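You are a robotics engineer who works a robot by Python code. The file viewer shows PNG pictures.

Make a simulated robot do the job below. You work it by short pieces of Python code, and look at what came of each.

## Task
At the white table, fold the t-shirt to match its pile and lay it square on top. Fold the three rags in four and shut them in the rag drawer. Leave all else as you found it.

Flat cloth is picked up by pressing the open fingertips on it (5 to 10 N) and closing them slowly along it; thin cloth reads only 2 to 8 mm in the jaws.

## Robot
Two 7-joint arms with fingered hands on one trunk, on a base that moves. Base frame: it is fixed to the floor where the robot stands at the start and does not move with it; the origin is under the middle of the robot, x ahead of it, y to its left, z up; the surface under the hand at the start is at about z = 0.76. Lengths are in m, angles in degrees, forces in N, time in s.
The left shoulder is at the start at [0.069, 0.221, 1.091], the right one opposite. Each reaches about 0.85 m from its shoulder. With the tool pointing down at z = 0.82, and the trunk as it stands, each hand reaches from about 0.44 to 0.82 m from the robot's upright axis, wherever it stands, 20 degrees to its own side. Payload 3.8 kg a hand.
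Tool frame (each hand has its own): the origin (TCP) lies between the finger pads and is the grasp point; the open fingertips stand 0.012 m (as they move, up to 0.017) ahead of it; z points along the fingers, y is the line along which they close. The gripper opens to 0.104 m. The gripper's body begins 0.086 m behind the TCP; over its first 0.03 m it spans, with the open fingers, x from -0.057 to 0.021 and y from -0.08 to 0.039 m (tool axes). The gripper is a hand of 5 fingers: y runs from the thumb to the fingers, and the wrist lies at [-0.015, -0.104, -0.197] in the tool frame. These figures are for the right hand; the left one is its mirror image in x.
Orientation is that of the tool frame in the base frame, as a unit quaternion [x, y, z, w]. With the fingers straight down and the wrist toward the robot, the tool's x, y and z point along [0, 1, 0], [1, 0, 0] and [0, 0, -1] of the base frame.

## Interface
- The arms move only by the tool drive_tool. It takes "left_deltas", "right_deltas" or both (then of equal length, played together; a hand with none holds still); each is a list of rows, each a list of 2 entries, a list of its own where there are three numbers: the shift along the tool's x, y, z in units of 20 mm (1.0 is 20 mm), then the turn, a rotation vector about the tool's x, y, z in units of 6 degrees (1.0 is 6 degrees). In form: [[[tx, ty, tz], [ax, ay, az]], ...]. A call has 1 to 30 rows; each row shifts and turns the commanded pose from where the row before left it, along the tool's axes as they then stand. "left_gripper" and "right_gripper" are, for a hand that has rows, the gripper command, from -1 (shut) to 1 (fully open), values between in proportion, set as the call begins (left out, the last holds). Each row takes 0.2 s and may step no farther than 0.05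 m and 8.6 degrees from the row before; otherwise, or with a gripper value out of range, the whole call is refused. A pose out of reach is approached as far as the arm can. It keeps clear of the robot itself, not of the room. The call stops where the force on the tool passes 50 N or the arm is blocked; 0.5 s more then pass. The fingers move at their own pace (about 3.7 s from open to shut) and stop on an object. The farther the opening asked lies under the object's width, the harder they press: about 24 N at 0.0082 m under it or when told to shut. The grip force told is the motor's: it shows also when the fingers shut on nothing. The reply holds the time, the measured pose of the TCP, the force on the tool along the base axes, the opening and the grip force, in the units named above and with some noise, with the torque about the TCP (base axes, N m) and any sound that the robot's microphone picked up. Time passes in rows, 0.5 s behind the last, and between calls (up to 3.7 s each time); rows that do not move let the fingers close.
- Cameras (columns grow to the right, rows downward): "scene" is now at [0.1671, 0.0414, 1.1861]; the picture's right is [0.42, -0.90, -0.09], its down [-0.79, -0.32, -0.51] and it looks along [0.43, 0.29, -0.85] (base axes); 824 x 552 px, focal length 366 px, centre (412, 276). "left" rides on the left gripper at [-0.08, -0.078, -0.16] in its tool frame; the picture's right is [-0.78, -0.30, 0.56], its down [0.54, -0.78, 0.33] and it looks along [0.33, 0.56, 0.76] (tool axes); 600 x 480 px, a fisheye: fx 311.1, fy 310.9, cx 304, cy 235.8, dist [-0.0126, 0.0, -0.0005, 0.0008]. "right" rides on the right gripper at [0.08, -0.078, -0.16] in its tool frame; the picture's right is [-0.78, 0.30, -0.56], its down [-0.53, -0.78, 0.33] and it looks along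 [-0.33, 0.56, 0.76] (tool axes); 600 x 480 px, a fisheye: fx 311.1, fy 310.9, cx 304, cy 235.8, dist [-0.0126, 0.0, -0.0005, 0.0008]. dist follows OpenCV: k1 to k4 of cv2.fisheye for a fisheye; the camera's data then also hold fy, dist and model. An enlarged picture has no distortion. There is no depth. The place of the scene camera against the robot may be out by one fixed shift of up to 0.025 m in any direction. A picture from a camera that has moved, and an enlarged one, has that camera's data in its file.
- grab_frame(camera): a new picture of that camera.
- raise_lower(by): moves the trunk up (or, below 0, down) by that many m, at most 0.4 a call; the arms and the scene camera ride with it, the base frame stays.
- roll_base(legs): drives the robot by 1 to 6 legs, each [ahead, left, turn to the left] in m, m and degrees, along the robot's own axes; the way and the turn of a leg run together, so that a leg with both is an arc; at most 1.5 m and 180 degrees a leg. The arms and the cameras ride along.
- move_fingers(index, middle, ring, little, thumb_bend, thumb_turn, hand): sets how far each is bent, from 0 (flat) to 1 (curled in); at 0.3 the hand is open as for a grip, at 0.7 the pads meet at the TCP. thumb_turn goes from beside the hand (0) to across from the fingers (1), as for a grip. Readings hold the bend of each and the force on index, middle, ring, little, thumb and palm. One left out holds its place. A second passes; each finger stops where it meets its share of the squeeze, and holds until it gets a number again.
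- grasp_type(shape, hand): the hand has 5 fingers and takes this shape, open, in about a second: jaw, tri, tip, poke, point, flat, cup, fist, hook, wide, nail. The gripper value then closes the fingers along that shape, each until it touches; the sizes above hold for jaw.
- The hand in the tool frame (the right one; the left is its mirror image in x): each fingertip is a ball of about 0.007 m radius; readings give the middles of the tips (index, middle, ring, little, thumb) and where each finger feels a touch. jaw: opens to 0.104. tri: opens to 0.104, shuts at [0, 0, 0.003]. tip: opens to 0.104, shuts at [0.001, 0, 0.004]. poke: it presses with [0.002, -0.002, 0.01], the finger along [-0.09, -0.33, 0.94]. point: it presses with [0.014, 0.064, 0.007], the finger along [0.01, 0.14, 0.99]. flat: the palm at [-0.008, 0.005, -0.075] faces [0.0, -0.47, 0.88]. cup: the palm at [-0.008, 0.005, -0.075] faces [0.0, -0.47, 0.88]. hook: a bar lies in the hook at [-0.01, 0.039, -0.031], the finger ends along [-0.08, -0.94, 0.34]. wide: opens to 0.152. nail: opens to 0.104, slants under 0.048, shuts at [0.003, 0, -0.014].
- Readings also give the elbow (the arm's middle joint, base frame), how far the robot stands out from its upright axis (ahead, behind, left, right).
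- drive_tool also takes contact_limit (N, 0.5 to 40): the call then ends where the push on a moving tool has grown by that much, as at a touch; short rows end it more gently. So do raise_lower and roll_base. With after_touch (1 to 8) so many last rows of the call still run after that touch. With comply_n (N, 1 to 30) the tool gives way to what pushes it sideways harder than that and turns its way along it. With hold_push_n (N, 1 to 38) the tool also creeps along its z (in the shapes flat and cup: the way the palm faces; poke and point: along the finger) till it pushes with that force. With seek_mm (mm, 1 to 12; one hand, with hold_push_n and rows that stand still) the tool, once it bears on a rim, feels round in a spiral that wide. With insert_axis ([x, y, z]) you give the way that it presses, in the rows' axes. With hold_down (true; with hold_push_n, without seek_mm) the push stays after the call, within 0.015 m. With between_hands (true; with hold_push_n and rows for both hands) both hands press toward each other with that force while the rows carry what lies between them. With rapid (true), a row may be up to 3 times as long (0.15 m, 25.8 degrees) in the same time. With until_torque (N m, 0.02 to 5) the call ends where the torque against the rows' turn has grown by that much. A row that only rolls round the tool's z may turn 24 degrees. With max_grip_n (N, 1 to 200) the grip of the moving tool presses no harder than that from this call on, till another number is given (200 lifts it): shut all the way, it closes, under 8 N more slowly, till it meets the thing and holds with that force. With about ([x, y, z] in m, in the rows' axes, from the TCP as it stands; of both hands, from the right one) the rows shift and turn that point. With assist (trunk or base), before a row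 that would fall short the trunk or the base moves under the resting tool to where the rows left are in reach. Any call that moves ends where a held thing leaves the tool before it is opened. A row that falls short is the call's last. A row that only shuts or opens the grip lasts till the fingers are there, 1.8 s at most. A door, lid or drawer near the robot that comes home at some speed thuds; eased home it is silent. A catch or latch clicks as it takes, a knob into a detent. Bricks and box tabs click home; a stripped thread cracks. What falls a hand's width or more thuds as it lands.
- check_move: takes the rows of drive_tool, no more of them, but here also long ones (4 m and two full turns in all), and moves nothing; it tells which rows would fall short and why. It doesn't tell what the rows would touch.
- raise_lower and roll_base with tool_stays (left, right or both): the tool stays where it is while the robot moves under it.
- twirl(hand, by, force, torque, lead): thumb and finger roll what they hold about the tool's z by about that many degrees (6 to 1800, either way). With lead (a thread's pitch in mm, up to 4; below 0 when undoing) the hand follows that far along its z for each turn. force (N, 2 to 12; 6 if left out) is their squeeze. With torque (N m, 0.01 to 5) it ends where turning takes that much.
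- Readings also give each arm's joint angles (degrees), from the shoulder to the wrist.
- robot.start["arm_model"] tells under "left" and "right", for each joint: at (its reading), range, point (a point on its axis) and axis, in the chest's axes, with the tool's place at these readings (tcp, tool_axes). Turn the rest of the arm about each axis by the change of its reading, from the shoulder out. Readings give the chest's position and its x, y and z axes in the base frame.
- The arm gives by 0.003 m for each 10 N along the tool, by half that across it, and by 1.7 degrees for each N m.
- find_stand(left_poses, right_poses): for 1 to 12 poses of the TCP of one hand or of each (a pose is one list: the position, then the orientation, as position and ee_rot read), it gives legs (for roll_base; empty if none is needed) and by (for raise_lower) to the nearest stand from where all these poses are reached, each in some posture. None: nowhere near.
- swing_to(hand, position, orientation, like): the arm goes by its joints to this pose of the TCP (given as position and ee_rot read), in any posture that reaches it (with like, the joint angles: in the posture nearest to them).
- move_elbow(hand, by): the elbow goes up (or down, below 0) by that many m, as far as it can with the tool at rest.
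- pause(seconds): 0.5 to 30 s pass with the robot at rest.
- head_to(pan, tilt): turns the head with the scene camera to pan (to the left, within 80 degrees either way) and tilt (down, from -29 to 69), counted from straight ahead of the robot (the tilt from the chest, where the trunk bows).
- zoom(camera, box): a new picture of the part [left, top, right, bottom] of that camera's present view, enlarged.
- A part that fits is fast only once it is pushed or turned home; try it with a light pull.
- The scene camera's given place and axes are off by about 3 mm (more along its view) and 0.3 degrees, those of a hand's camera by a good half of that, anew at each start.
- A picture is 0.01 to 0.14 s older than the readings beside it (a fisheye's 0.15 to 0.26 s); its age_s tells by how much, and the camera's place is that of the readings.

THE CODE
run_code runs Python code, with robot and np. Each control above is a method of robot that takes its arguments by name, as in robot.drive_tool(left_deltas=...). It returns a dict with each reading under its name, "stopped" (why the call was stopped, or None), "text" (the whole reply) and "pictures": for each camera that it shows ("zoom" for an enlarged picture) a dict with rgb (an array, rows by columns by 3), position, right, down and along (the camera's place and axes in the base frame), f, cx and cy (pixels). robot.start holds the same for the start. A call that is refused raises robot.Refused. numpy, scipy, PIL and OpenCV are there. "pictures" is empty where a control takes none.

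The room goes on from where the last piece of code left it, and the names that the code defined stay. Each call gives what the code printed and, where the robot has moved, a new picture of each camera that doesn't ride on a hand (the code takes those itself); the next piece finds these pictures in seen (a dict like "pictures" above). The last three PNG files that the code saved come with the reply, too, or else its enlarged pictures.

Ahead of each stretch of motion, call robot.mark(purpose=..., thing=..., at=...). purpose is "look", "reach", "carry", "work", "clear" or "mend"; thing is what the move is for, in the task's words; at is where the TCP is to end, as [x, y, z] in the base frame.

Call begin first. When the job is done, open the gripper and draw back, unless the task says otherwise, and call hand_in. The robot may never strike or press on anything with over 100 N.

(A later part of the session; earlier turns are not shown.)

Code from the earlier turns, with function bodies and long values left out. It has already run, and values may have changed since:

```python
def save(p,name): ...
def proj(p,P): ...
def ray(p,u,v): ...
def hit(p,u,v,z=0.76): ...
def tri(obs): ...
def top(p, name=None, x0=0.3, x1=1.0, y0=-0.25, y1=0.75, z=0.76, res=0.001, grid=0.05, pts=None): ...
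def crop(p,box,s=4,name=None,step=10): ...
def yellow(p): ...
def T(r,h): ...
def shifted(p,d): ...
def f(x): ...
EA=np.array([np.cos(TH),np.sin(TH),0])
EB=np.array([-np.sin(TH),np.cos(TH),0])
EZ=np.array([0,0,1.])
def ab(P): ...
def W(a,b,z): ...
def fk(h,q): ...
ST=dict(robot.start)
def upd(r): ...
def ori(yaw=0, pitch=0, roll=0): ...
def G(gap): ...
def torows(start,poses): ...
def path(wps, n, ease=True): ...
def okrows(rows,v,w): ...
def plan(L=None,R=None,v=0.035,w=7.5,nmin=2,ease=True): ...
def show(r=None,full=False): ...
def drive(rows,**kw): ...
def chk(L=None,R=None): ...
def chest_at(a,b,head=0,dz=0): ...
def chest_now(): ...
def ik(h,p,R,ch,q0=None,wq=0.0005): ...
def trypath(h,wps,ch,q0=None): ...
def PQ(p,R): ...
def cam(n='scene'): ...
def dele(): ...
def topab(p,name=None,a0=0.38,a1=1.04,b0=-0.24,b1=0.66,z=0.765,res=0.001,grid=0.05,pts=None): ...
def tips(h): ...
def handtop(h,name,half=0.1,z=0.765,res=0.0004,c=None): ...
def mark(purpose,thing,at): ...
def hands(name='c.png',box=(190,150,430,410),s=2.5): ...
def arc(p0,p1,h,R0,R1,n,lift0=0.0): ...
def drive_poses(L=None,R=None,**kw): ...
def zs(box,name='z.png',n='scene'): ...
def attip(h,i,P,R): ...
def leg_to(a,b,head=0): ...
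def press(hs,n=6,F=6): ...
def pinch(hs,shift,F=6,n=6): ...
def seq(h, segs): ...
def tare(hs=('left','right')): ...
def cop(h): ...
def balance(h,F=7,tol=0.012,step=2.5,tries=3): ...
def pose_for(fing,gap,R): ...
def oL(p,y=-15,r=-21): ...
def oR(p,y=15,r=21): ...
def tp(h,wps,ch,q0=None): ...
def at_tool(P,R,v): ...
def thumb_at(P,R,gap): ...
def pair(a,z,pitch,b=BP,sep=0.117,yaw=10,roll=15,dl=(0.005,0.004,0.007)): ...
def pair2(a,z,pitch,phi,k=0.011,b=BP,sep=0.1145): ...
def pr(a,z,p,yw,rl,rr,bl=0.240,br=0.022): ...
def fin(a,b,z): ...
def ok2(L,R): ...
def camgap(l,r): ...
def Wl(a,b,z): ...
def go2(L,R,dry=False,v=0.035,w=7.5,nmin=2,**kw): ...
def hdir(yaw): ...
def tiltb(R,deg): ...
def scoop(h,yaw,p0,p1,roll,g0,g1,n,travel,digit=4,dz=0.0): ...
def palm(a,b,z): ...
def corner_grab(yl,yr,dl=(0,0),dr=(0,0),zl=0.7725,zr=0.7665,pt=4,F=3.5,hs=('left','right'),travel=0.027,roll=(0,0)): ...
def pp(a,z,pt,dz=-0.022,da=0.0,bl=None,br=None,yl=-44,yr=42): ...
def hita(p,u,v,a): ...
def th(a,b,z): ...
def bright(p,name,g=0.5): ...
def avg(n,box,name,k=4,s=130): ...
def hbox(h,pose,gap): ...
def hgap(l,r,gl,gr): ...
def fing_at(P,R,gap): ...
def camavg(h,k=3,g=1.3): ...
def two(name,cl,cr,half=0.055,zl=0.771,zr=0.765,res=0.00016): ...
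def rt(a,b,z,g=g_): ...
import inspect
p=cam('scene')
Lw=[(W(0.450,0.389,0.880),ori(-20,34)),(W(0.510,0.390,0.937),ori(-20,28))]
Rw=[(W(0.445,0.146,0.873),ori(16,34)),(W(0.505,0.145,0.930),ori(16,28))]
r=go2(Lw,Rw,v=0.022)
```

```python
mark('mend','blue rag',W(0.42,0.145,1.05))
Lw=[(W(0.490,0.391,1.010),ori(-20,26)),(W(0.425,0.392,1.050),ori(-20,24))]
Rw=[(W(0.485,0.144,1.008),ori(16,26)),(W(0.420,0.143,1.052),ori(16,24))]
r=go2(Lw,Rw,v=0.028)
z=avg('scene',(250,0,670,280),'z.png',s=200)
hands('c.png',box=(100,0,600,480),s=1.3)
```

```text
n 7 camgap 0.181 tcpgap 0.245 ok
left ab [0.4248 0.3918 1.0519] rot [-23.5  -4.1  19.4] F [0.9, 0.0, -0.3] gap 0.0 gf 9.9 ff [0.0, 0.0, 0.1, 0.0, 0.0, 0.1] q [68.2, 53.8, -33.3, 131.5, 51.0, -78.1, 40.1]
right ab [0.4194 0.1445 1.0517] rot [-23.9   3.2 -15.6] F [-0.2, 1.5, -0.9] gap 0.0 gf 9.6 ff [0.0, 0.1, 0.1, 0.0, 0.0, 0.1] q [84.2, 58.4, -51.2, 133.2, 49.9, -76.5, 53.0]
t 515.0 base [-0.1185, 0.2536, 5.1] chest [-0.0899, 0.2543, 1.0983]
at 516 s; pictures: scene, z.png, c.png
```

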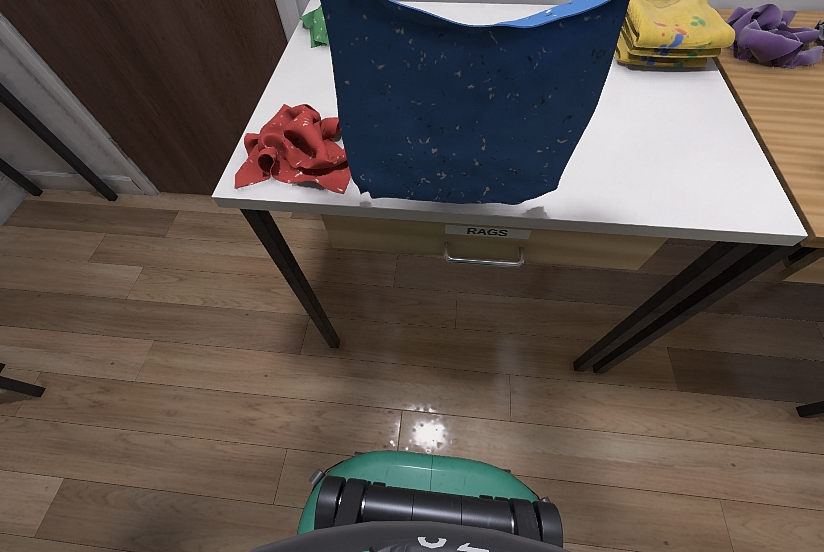

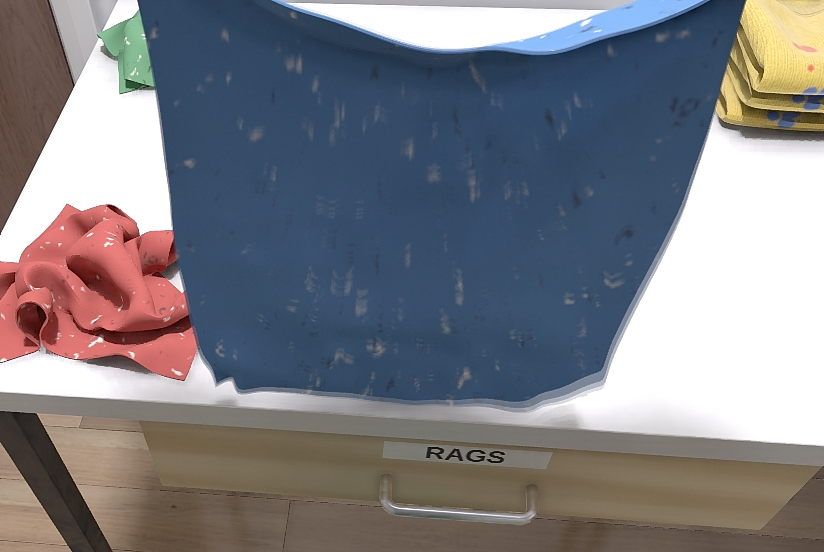

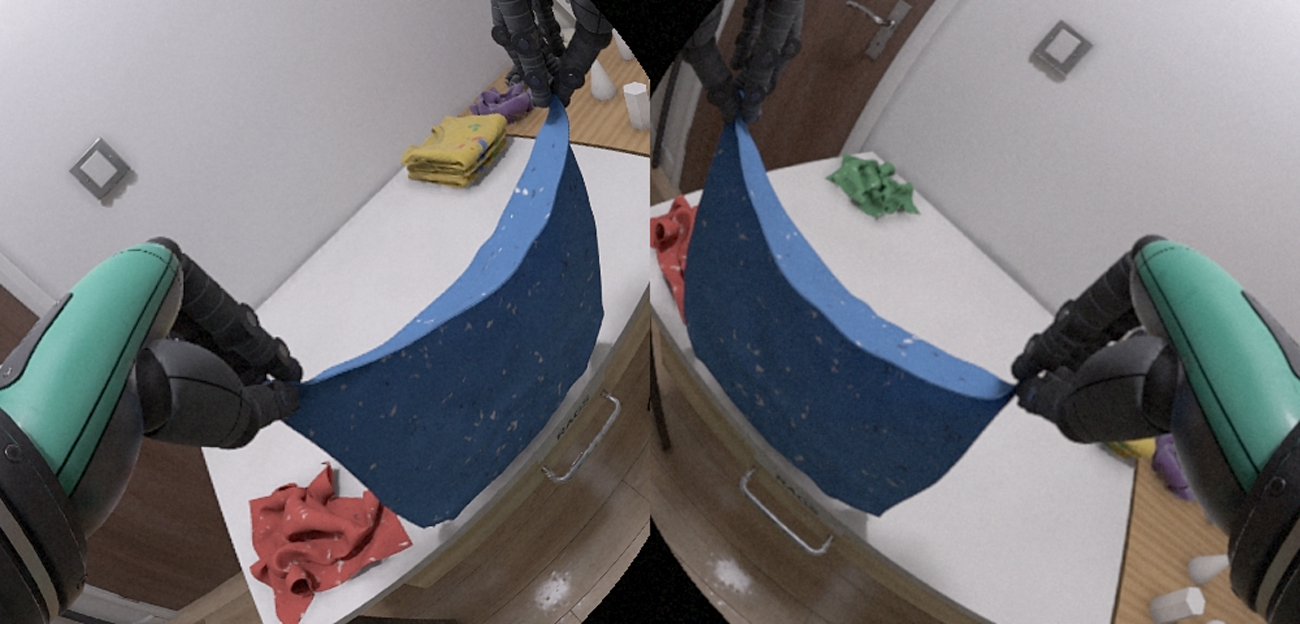

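```python
z=avg('scene',(330,150,420,215),'z.png',s=200,k=2)
Lp=cam('left');Rp=cam('right')
z2=avg('left',(380,350,480,440),'z2.png',s=150,k=2)
z3=avg('right',(0,220,220,420),'z3.png',s=150,k=2)
```

```text
at 518 s; pictures: z.png, z2.png, z3.png
```

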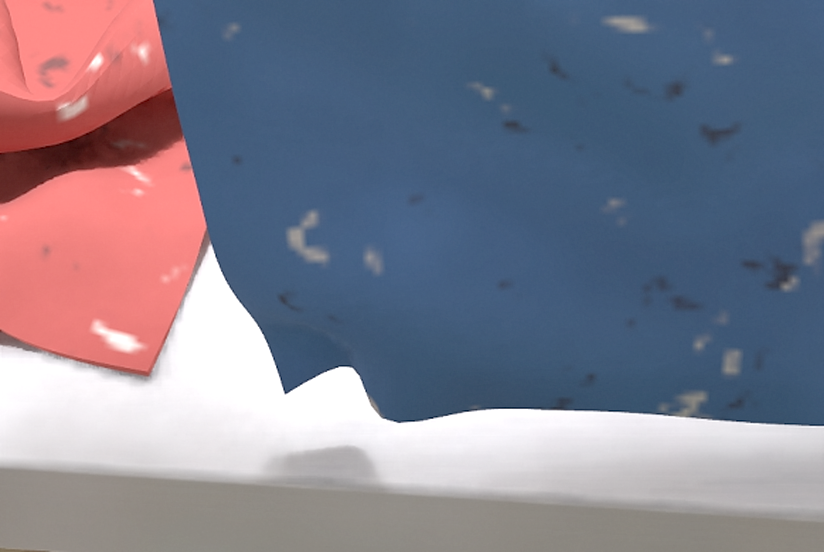

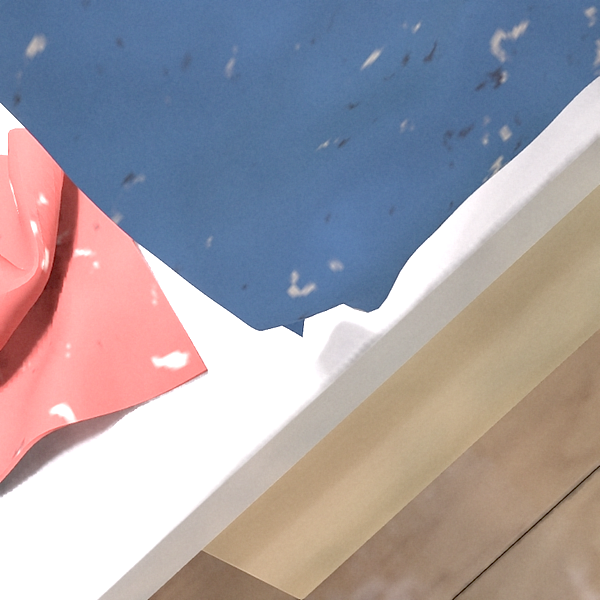

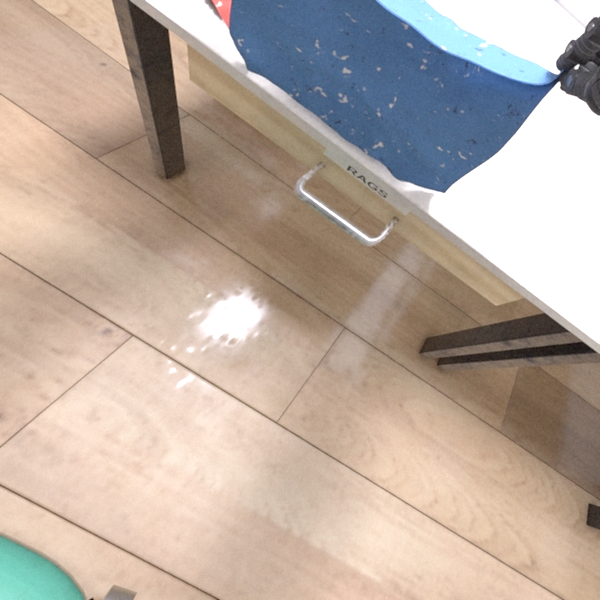

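```python
mark('work','blue rag',W(0.60,0.137,0.87))
def pr(a,z,pt,bl,br,dzl=0.0,yl=-20,yr=16,dal=0.0):
    return (W(a+0.005+dal,bl,z+dzl),ori(yl,pt)),(W(a,br,z),ori(yr,pt))
wp=[pr(0.380,1.045,16,0.391,0.138,-0.002),pr(0.372,1.005,12,0.391,0.137,-0.002),pr(0.42,0.975,10,0.391,0.137,-0.002),pr(0.52,0.915,10,0.391,0.137,-0.002),pr(0.60,0.872,10,0.391,0.137,-0.002)]
r=go2([w[0] for w in wp],[w[1] for w in wp],v=0.02)
p=avg('scene',(300,60,640,260),'z.png',s=200,k=2)
hands('c.png',box=(100,100,600,480),s=1.3)
```

```text
n 26 camgap 0.167 tcpgap 0.249 ok
left ab [0.6048 0.3897 0.8704] rot [-10.  -2.  20.] F [0.5, -0.4, -0.3] gap 0.0 gf 10.0 ff [0.0, 0.0, 0.1, 0.0, 0.1, 0.1] q [70.3, 30.8, -48.6, 80.3, 46.2, -60.7, 16.2]
right ab [0.6001 0.1363 0.8728] rot [-10.    1.5 -15.8] F [-0.2, 1.1, -0.1] gap 0.0 gf 9.6 ff [0.0, 0.0, 0.0, 0.0, 0.1, 0.0] q [79.8, 36.2, -64.6, 83.1, 48.7, -56.9, 30.5]
t 523.7 base [-0.1185, 0.2536, 5.1] chest [-0.0901, 0.2542, 1.0983]
at 524 s; pictures: scene, z.png, c.png
```

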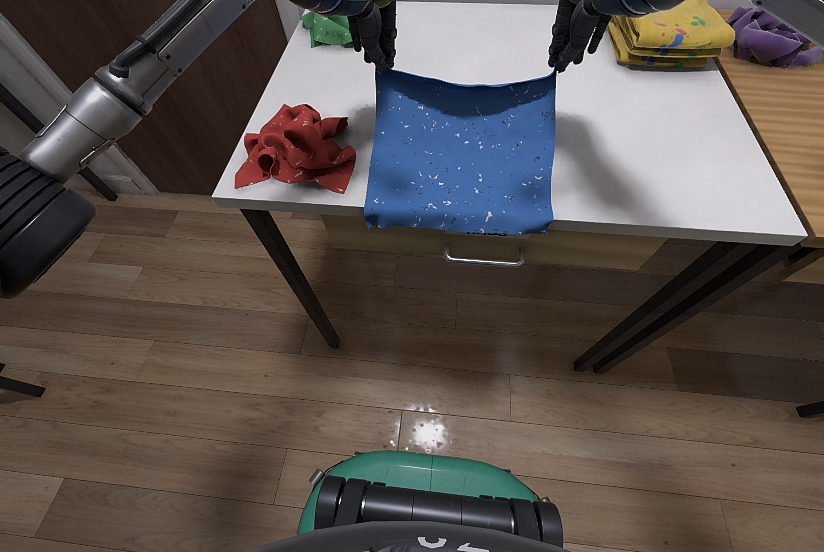

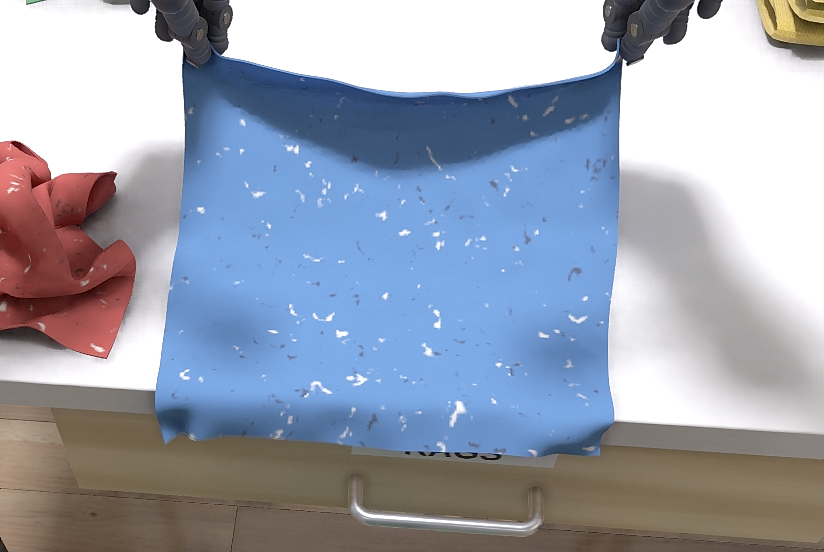

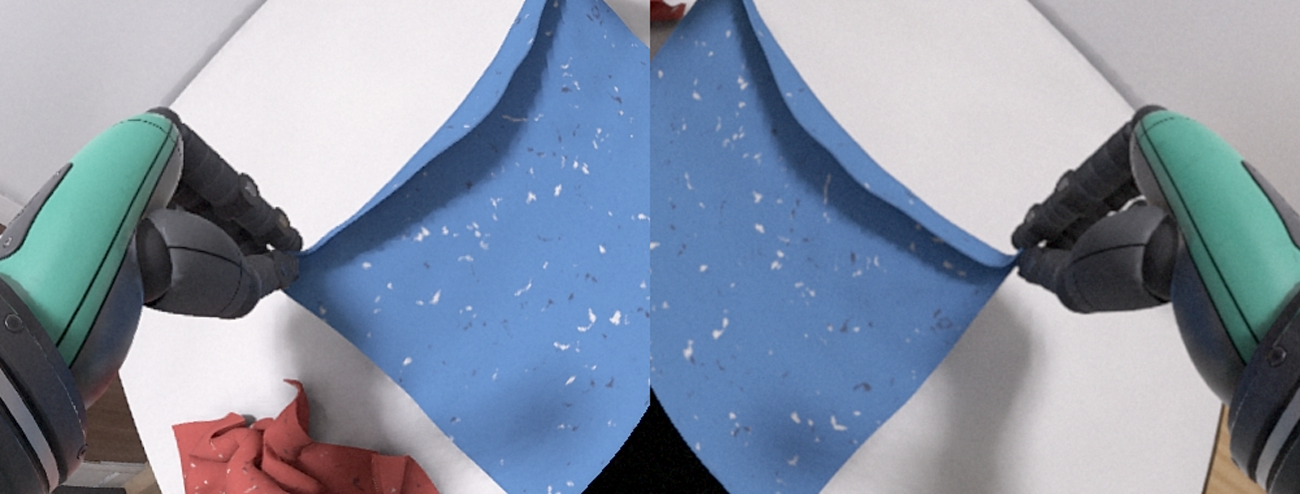

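```python
show(ST)
mark('work','blue rag',W(0.655,0.137,0.865))
wp=[pr(0.655,0.866,12,0.391,0.137,-0.001)]
r=go2([w[0] for w in wp],[w[1] for w in wp],v=0.018)
p=avg('scene',(320,60,620,260),'z.png',s=220,k=2)
topab(p,'t.png',0.38,0.70,0.08,0.46,z=0.765,res=0.0005,grid=0.02)
```

```text
left ab [0.6048 0.3897 0.8704] rot [-10.  -2.  20.] F [0.5, -0.4, -0.3] gap 0.0 gf 10.0 ff [0.0, 0.0, 0.1, 0.0, 0.1, 0.1] q [70.3, 30.8, -48.6, 80.3, 46.2, -60.7, 16.2]
right ab [0.6001 0.1363 0.8728] rot [-10.    1.5 -15.8] F [-0.2, 1.1, -0.1] gap 0.0 gf 9.6 ff [0.0, 0.0, 0.0, 0.0, 0.1, 0.0] q [79.8, 36.2, -64.6, 83.1, 48.7, -56.9, 30.5]
t 523.7 base [-0.1185, 0.2536, 5.1] chest [-0.0901, 0.2542, 1.0983]
n 4 camgap 0.167 tcpgap 0.254 ok
left ab [0.6604 0.3906 0.8643] rot [-11.9  -1.9  19.8] F [0.6, -0.2, -0.2] gap 0.0 gf 10.0 ff [0.1, 0.1, 0.0, 0.0, 0.1, 0.0] q [75.4, 22.6, -48.6, 62.0, 47.4, -53.6, 7.6]
right ab [0.6554 0.1368 0.8657] rot [-11.8   1.6 -16. ] F [-0.2, 1.0, -0.5] gap 0.0 gf 9.8 ff [0.0, 0.0, 0.0, 0.0, 0.1, 0.1] q [82.1, 27.3, -64.1, 65.3, 50.8, -50.3, 21.4]
t 526.0 base [-0.1185, 0.2536, 5.1] chest [-0.09, 0.2542, 1.0983]
at 526 s; pictures: scene, z.png, t.png
```

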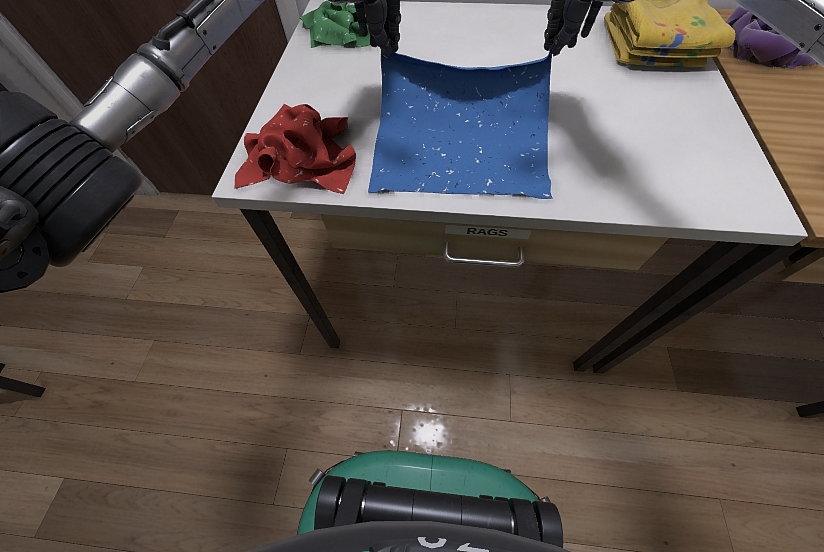

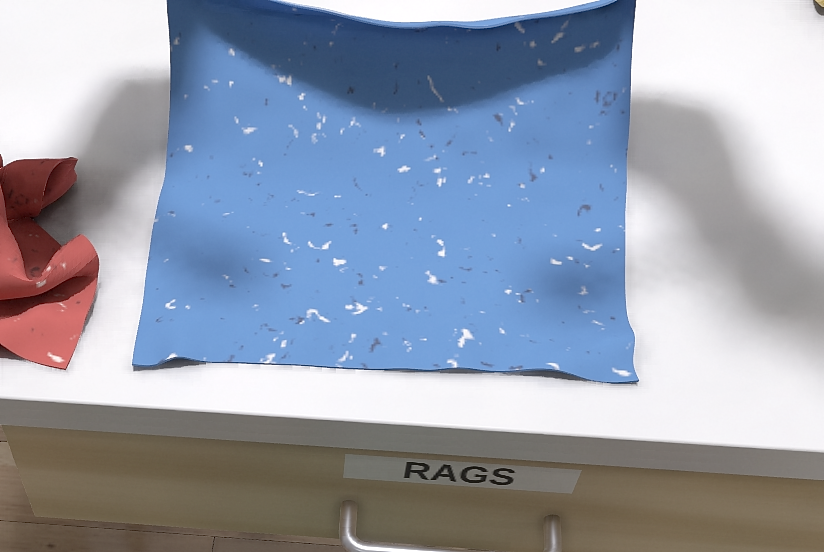

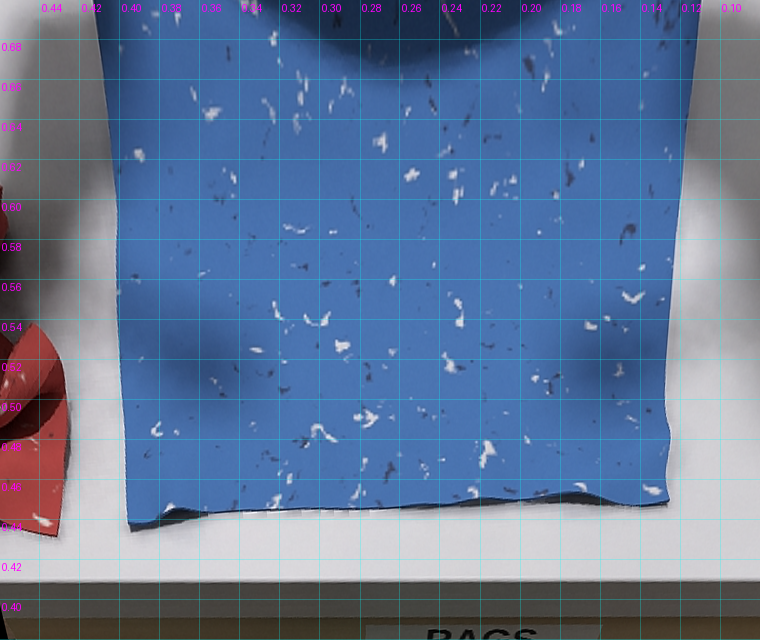

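```python
mark('work','blue rag',W(0.452,0.128,0.79))
wp=[pr(0.615,0.876,18,0.389,0.132,0.002,dal=-0.001),pr(0.565,0.876,26,0.388,0.130,0.004,dal=-0.001),pr(0.505,0.856,34,0.387,0.129,0.006,dal=-0.002),pr(0.462,0.826,40,0.387,0.128,0.007,dal=-0.002),pr(0.447,0.803,42,0.387,0.128,0.007,dal=-0.002)]
r=go2([w[0] for w in wp],[w[1] for w in wp],v=0.018)
p=avg('scene',(320,100,620,260),'z.png',s=220,k=2)
hands('c.png',box=(100,100,600,480),s=1.3)
```

```text
n 17 camgap 0.171 tcpgap 0.255 ok
left ab [0.449  0.3877 0.81  ] rot [-41.2  -7.6  19.3] F [1.0, -0.1, -0.3] gap 0.0 gf 9.9 ff [0.0, 0.0, 0.0, 0.1, 0.1, 0.0] q [13.1, 45.5, -28.6, 122.6, -11.5, -27.8, 52.4]
right ab [0.4466 0.1278 0.8024] rot [-41.7   5.5 -15.2] F [0.0, 2.0, -0.8] gap 0.0 gf 9.5 ff [0.1, 0.1, 0.1, 0.0, 0.0, 0.0] q [30.6, 58.4, -52.4, 123.2, -30.9, -39.0, 85.1]
t 530.1 base [-0.1185, 0.2536, 5.1] chest [-0.0902, 0.2542, 1.0985]
at 530 s; pictures: scene, z.png, c.png
```

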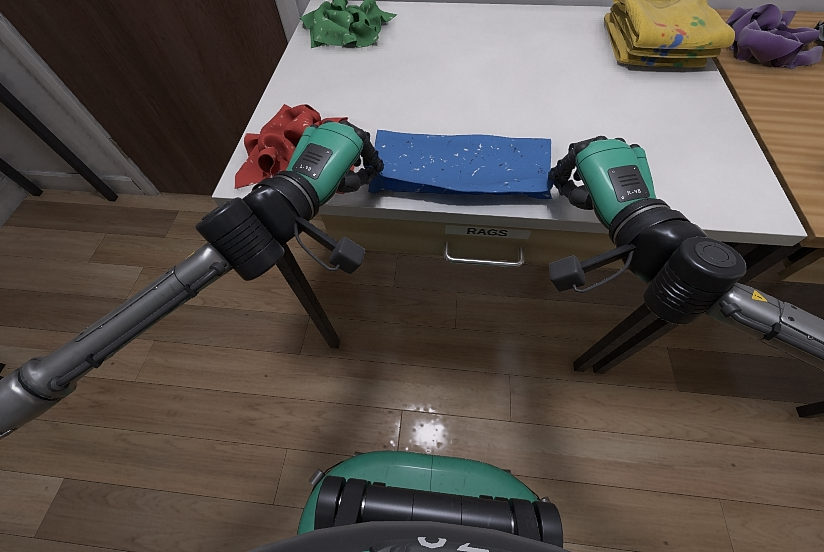

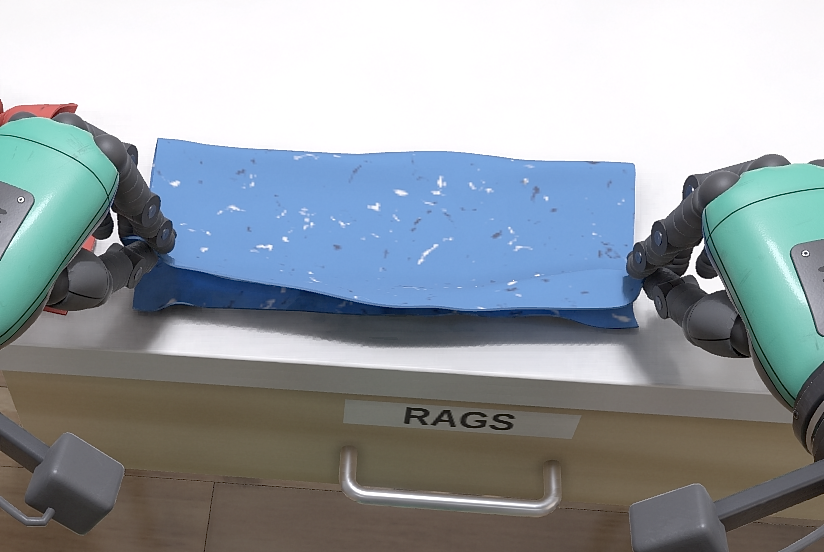

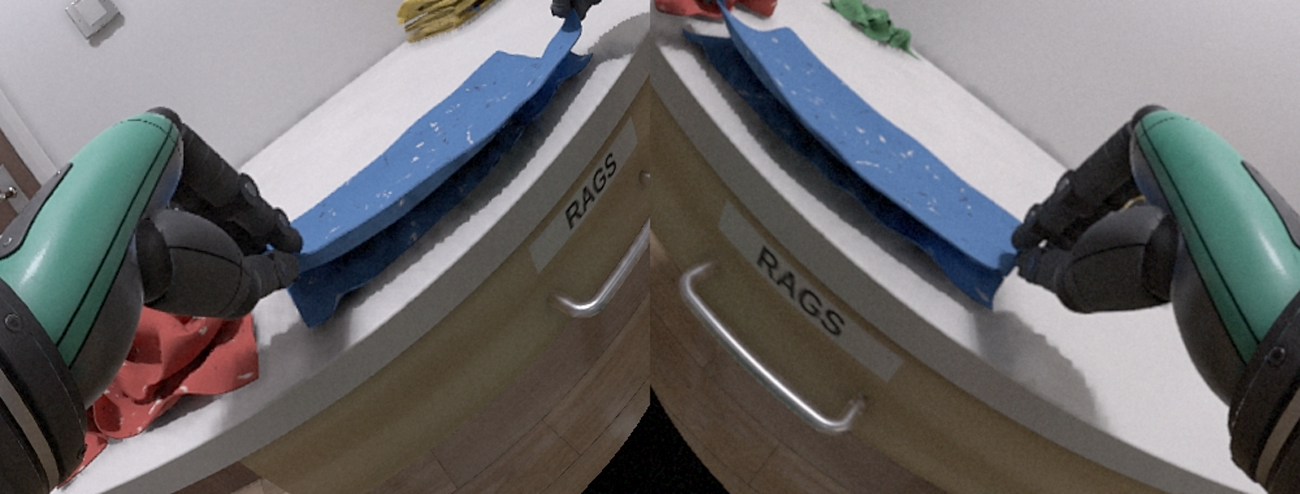

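```python
print('crease',[np.round(ab(hit(p,u,v,0.771)),3) for u,v in [(158,139),(300,152),(440,152),(540,160),(634,163)]])
print('bottom',[np.round(ab(hit(p,u,v,0.765)),3) for u,v in [(134,309),(300,311),(450,313),(638,327)]])
Lp=cam('left');Rp=cam('right')
z2=avg('left',(270,250,390,370),'z2.png',s=150,k=2)
z3=avg('right',(220,250,340,370),'z3.png',s=150,k=2)
```

```text
crease [array([0.57 , 0.401, 0.771]), array([0.565, 0.315, 0.771]), array([0.572, 0.232, 0.771]), array([0.569, 0.174, 0.771]), array([0.571, 0.119, 0.771])]
bottom [array([0.439, 0.395, 0.765]), array([0.445, 0.305, 0.765]), array([0.451, 0.224, 0.765]), array([0.449, 0.126, 0.765])]
at 530 s; pictures: z2.png, z3.png
```

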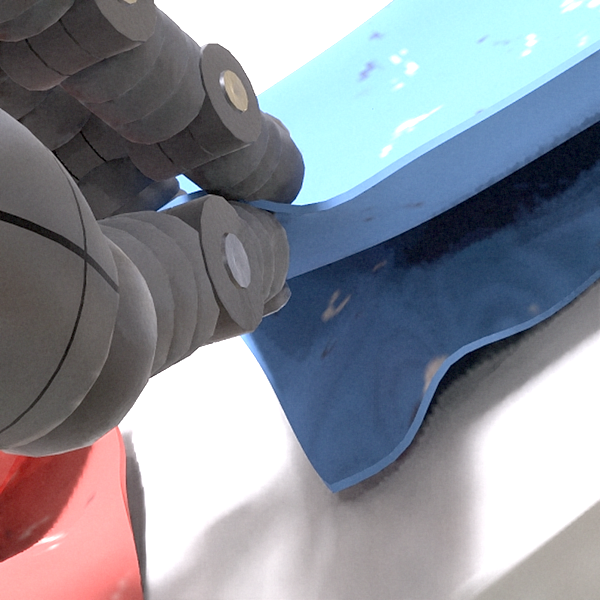

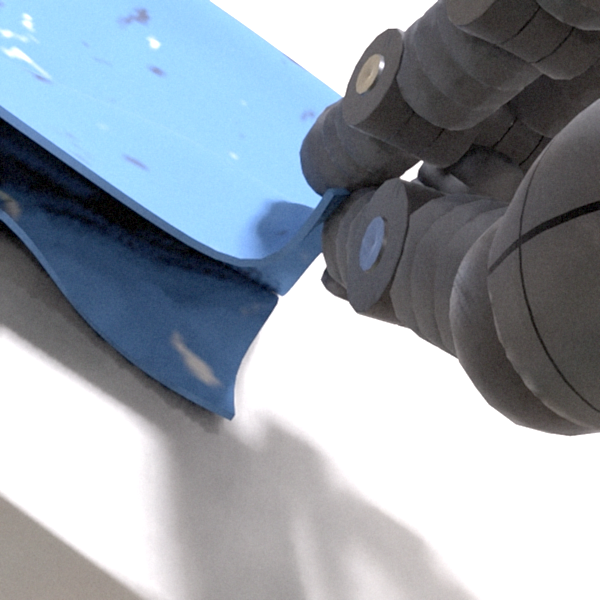

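```python
mark('mend','blue rag',W(0.482,0.128,0.80))
wp=[pr(0.475,0.862,36,0.387,0.128,0.004,dal=-0.004),pr(0.555,0.908,26,0.387,0.128,0.002,dal=-0.006),pr(0.612,0.885,22,0.387,0.128,0.002,dal=-0.008)]
r=go2([w[0] for w in wp],[w[1] for w in wp],v=0.026)
wp=[pr(0.595,0.868,26,0.387,0.128,0.004,dal=-0.012),pr(0.542,0.852,34,0.387,0.128,0.006,dal=-0.014),pr(0.500,0.824,40,0.387,0.128,0.007,dal=-0.015),pr(0.482,0.802,42,0.387,0.128,0.007,dal=-0.015)]
r=go2([w[0] for w in wp],[w[1] for w in wp],v=0.018)
p=avg('scene',(320,100,620,260),'z.png',s=220,k=2)
hands('c.png',box=(100,100,600,480),s=1.3)
```

```text
n 12 camgap 0.189 tcpgap 0.259 ok
left ab [0.6096 0.3878 0.8881] rot [-22.   -3.9  19.6] F [0.4, -0.5, 0.0] gap 0.0 gf 9.7 ff [0.1, 0.0, 0.0, 0.0, 0.0, 0.0] q [64.4, 34.6, -45.8, 88.7, 38.6, -50.5, 21.5]
right ab [0.6126 0.1285 0.8847] rot [-21.9   3.3 -16.2] F [-0.3, 1.9, -0.5] gap 0.0 gf 10.0 ff [0.0, 0.0, 0.0, 0.0, 0.0, 0.0] q [74.1, 40.5, -61.2, 88.8, 38.6, -46.3, 35.4]
t 533.0 base [-0.1185, 0.2536, 5.1] chest [-0.0894, 0.2544, 1.0974]
n 12 camgap 0.191 tcpgap 0.259 ok
left ab [0.4714 0.3872 0.8085] rot [-41.7  -7.3  19.2] F [1.0, -0.1, 0.0] gap 0.0 gf 10.3 ff [0.0, 0.1, 0.0, 0.0, 0.1, 0.0] q [16.8, 42.6, -29.4, 118.2, -8.7, -26.6, 48.6]
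right ab [0.4812 0.1283 0.8028] rot [-41.7   5.7 -14.9] F [0.0, 2.1, -0.9] gap 0.0 gf 10.0 ff [0.2, 0.0, 0.1, 0.0, 0.0, 0.0] q [31.2, 52.4, -47.8, 116.9, -25.2, -35.0, 77.6]
t 535.9 base [-0.1185, 0.2536, 5.1] chest [-0.0901, 0.2543, 1.0984]
at 536 s; pictures: scene, z.png, c.png
```

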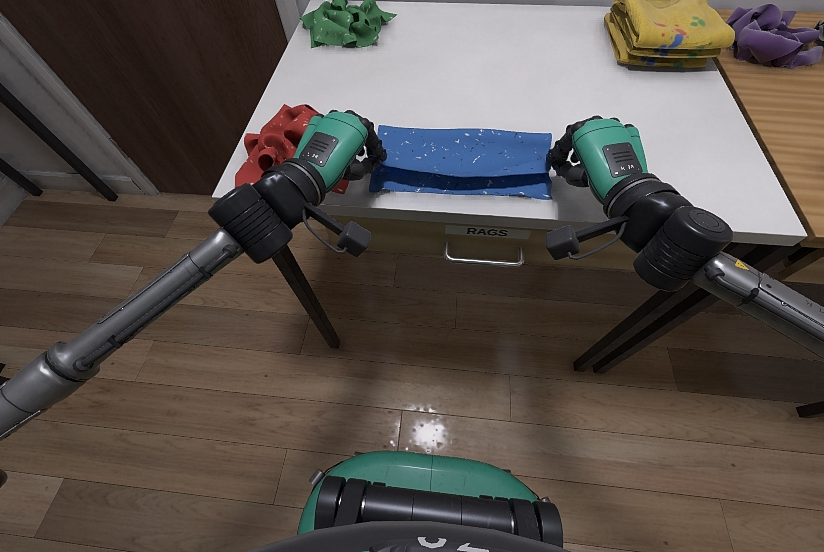

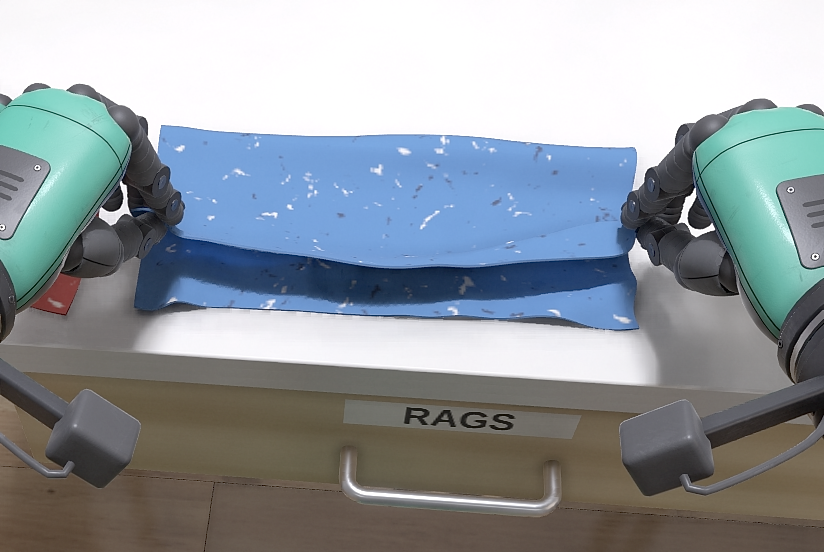

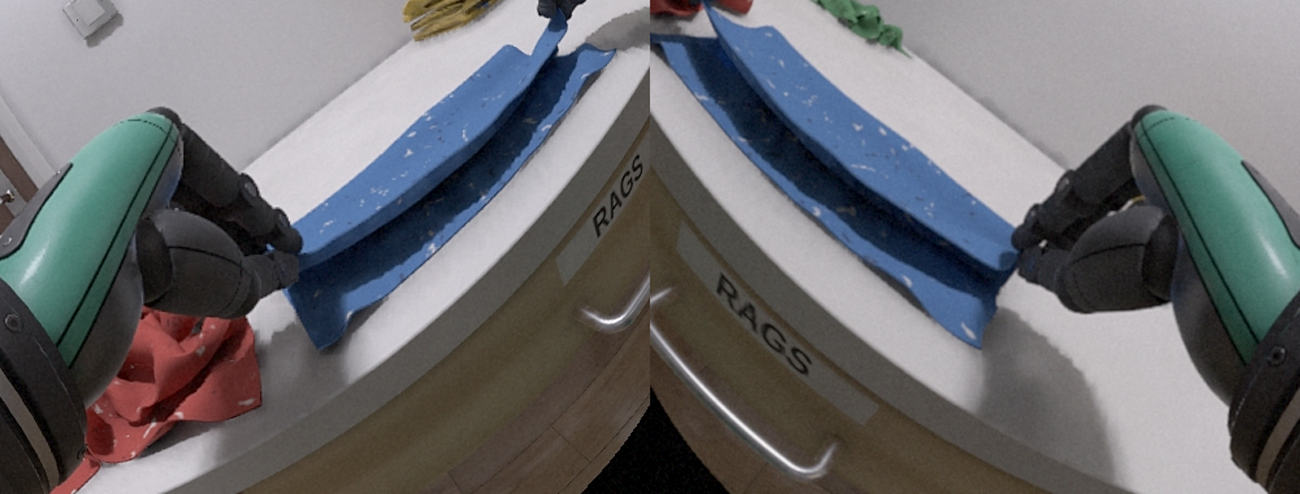

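```python
print('crease',[np.round(ab(hit(p,u,v,0.771)),3) for u,v in [(162,126),(300,136),(440,135),(540,145),(635,148)]])
print('bottom',[np.round(ab(hit(p,u,v,0.765)),3) for u,v in [(136,308),(300,312),(450,315),(638,328)]])
mark('work','blue rag',W(0.456,0.128,0.781))
wp=[pr(0.470,0.788,42,0.387,0.128,0.007,dal=-0.013),pr(0.456,0.781,42,0.387,0.128,0.007,dal=-0.010)]
r=go2([w[0] for w in wp],[w[1] for w in wp],v=0.010)
p=avg('scene',(320,100,620,260),'z.png',s=220,k=2)
hands('c.png',box=(100,100,600,480),s=1.3)
topab(p,'t.png',0.38,0.64,0.08,0.46,z=0.769,res=0.0005,grid=0.02)
```

```text
crease [array([0.583, 0.401, 0.771]), array([0.58 , 0.316, 0.771]), array([0.587, 0.232, 0.771]), array([0.583, 0.173, 0.771]), array([0.584, 0.118, 0.771])]
bottom [array([0.44 , 0.394, 0.765]), array([0.445, 0.305, 0.765]), array([0.449, 0.224, 0.765]), array([0.448, 0.126, 0.765])]
n 4 camgap 0.209 tcpgap 0.259 ok
left ab [0.4516 0.3866 0.7883] rot [-41.6  -7.2  19.3] F [1.3, -0.2, 0.0] gap 0.0 gf 9.4 ff [0.0, 0.0, 0.0, 0.0, 0.1, 0.1] q [10.3, 40.8, -26.9, 119.2, -13.4, -24.2, 49.1]
right ab [0.4566 0.1282 0.7807] rot [-41.5   5.8 -15.4] F [0.3, 2.0, -0.9] gap 0.0 gf 10.3 ff [0.0, 0.0, 0.1, 0.0, 0.1, 0.1] q [24.3, 52.7, -45.8, 118.3, -32.5, -34.0, 81.4]
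t 537.5 base [-0.1185, 0.2536, 5.1] chest [-0.09, 0.2543, 1.0984]
at 538 s; pictures: scene, z.png, c.png, t.png
```

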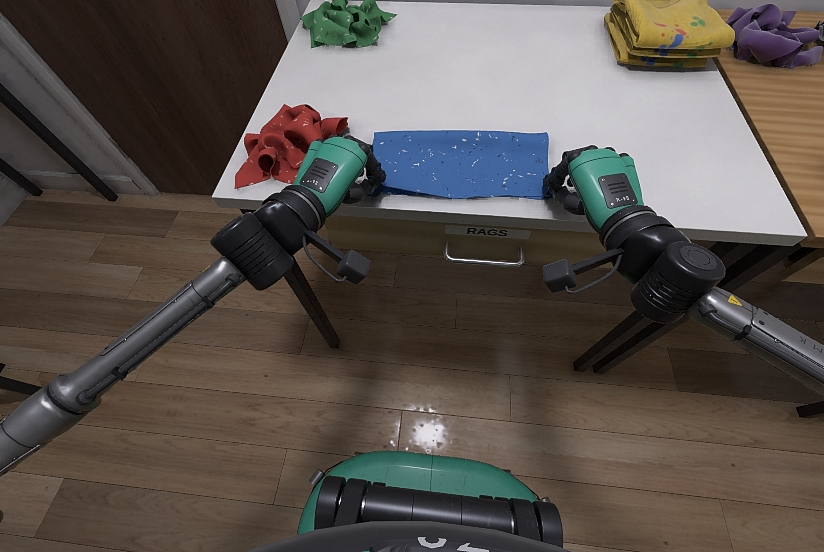

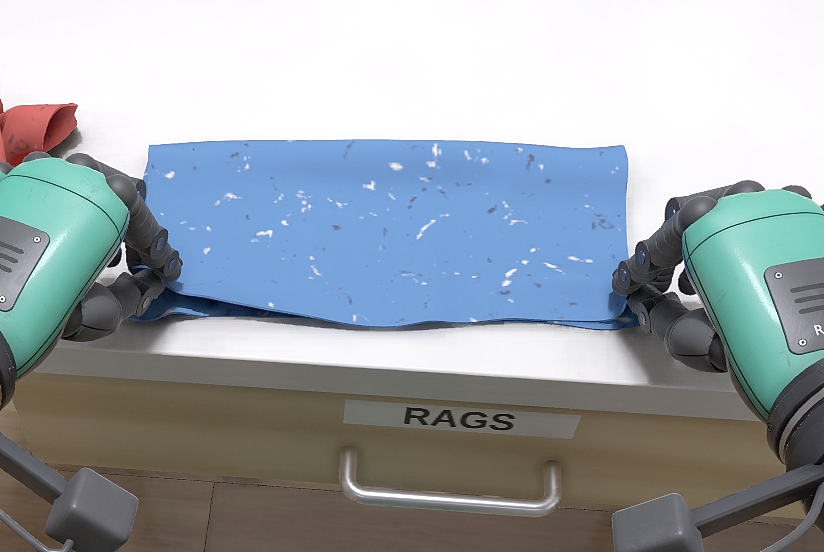

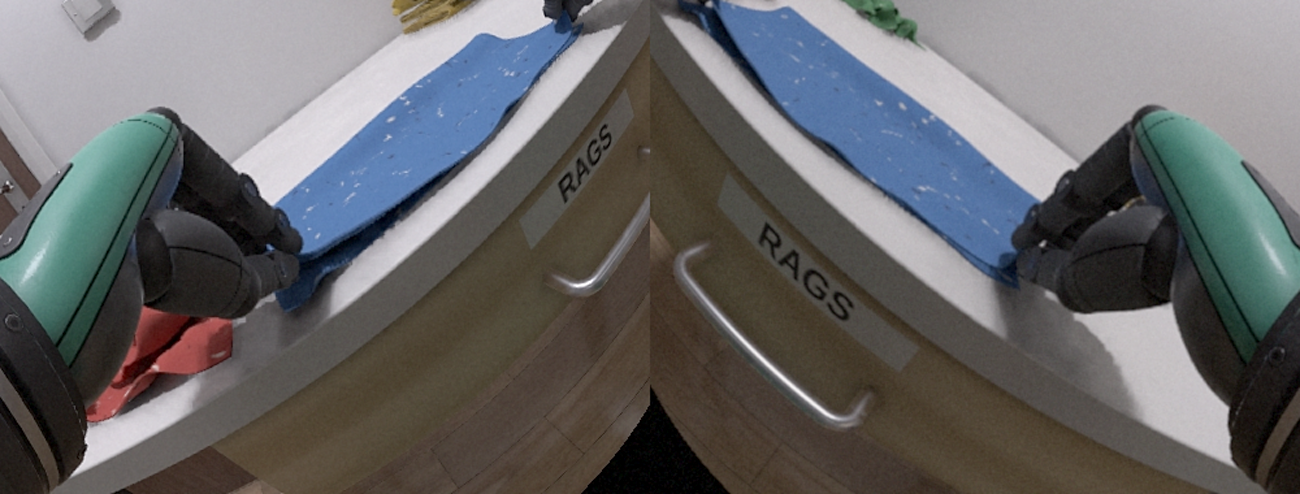

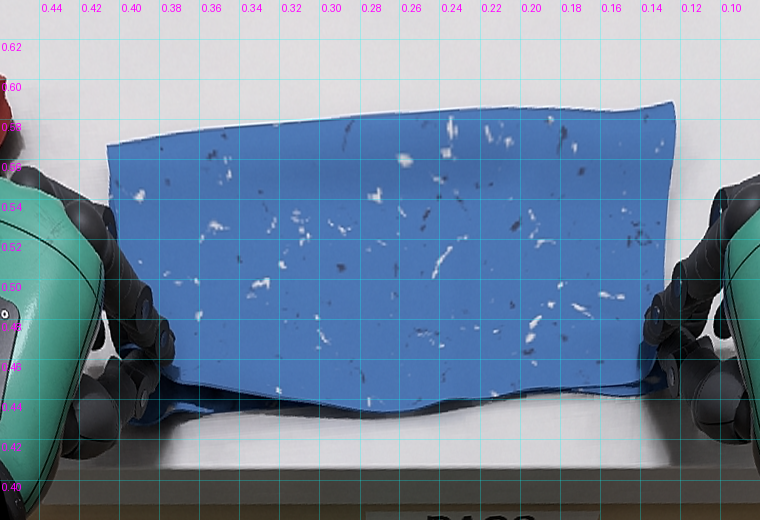

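```python
mark('clear','blue rag',W(0.41,0.118,0.82))
def rel(h,steps):
    p,R=T(ST,h); return [(p+EA*s[0]+EB*s[1]+EZ*s[2],R) for s in steps]
sL=[(0,0,0),(0,0,0.001),(0,0,0.003),(0,0,0.005),(0,0,0.007),(-0.003,0,0.008),(-0.010,0,0.008),(-0.020,0.001,0.008),(-0.030,0.002,0.010),(-0.040,0.004,0.018),(-0.045,0.006,0.032)]
sR=[(s[0],-0.4*(-s[0]),s[2]) for s in sL]
r=drive_poses(rel('left',sL),rel('right',sR),left_gripper=G(0.024),right_gripper=G(0.024)); show(r)
p=avg('scene',(320,100,620,260),'z.png',s=220,k=2)
hands('c.png',box=(100,100,600,480),s=1.3)
topab(p,'t.png',0.38,0.64,0.08,0.46,z=0.768,res=0.0005,grid=0.02)
```

```text
left ab [0.407  0.3926 0.8198] rot [-41.6  -7.2  19.3] F [0.9, -0.1, -0.1] gap 0.027 gf 0.1 ff [0.1, 0.0, 0.1, 0.0, 0.0, 0.0] q [1.2, 45.7, -21.1, 131.3, -13.1, -28.4, 50.0]
right ab [0.4109 0.1099 0.8117] rot [-41.5   5.8 -15.4] F [0.1, 2.5, -0.9] gap 0.0224 gf 0.2 ff [0.0, 0.1, 0.1, 0.1, 0.0, 0.1] q [16.1, 63.1, -40.4, 130.6, -32.5, -37.7, 85.1]
t 541.4 base [-0.1185, 0.2536, 5.1] chest [-0.09, 0.2542, 1.0984]
at 541 s; pictures: scene, z.png, c.png, t.png
```

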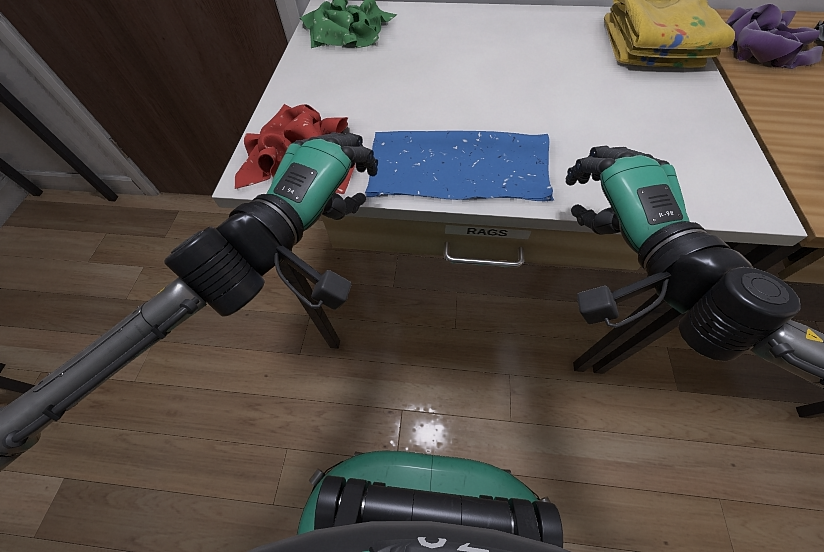

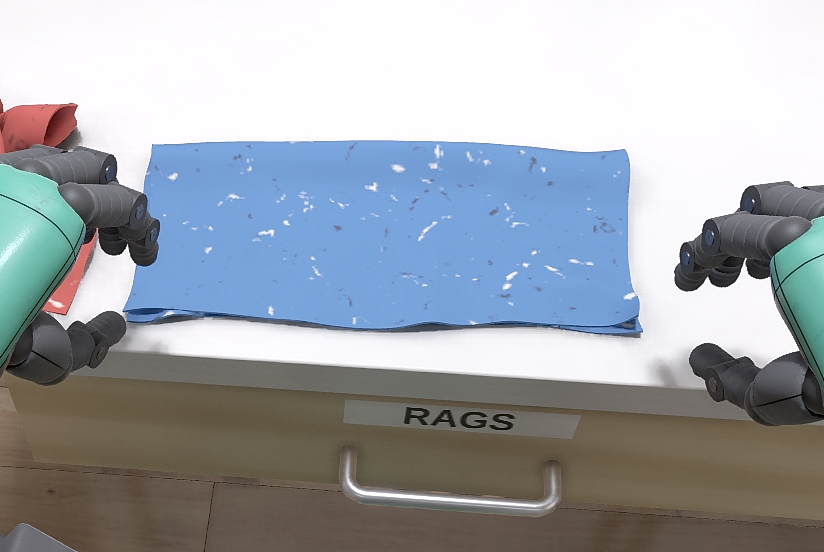

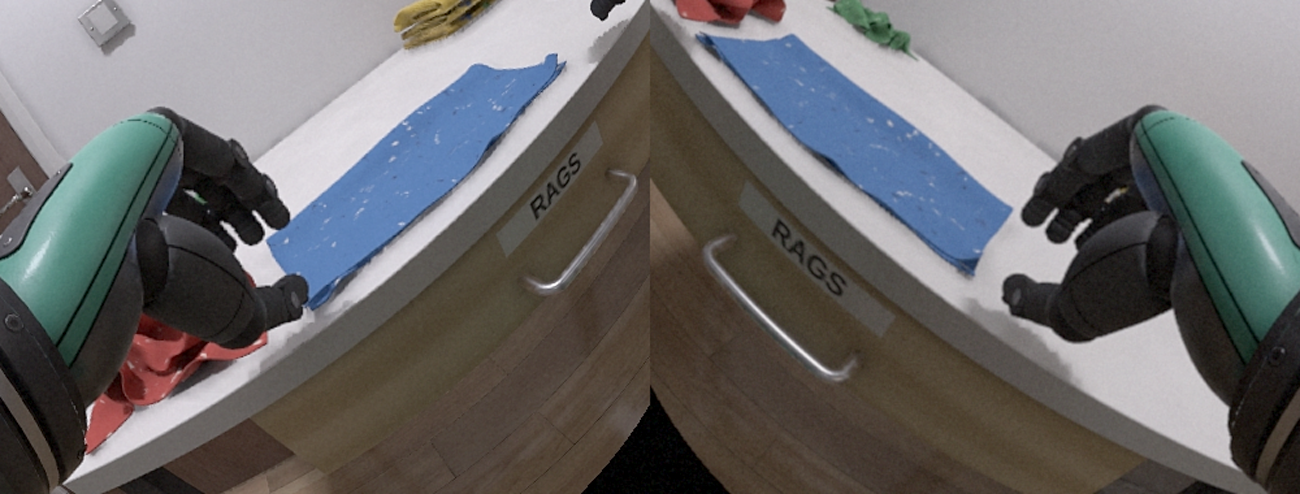

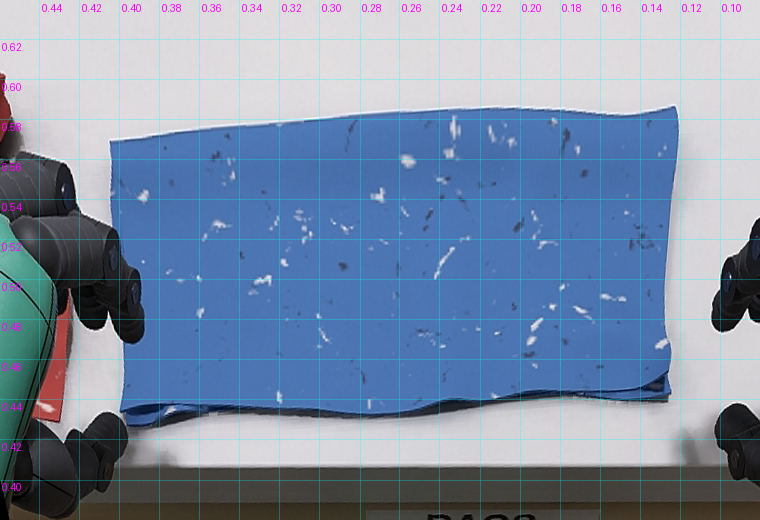

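```python
pg=avg('scene',(285,0,415,87),'z.png',s=200,k=3)
Rp=cam('right'); u=proj(Rp,W(0.91,0.51,0.78)); print(u)
z2=avg('right',(u[0]-55,u[1]-45,u[0]+55,u[1]+45),'z2.png',s=150,k=3)
topab(pg,'t.png',0.76,1.04,0.36,0.66,z=0.765,res=0.0004,grid=0.02)
```

```text
[176.52934852 117.71892713]
at 541 s; pictures: z.png, z2.png, t.png
```

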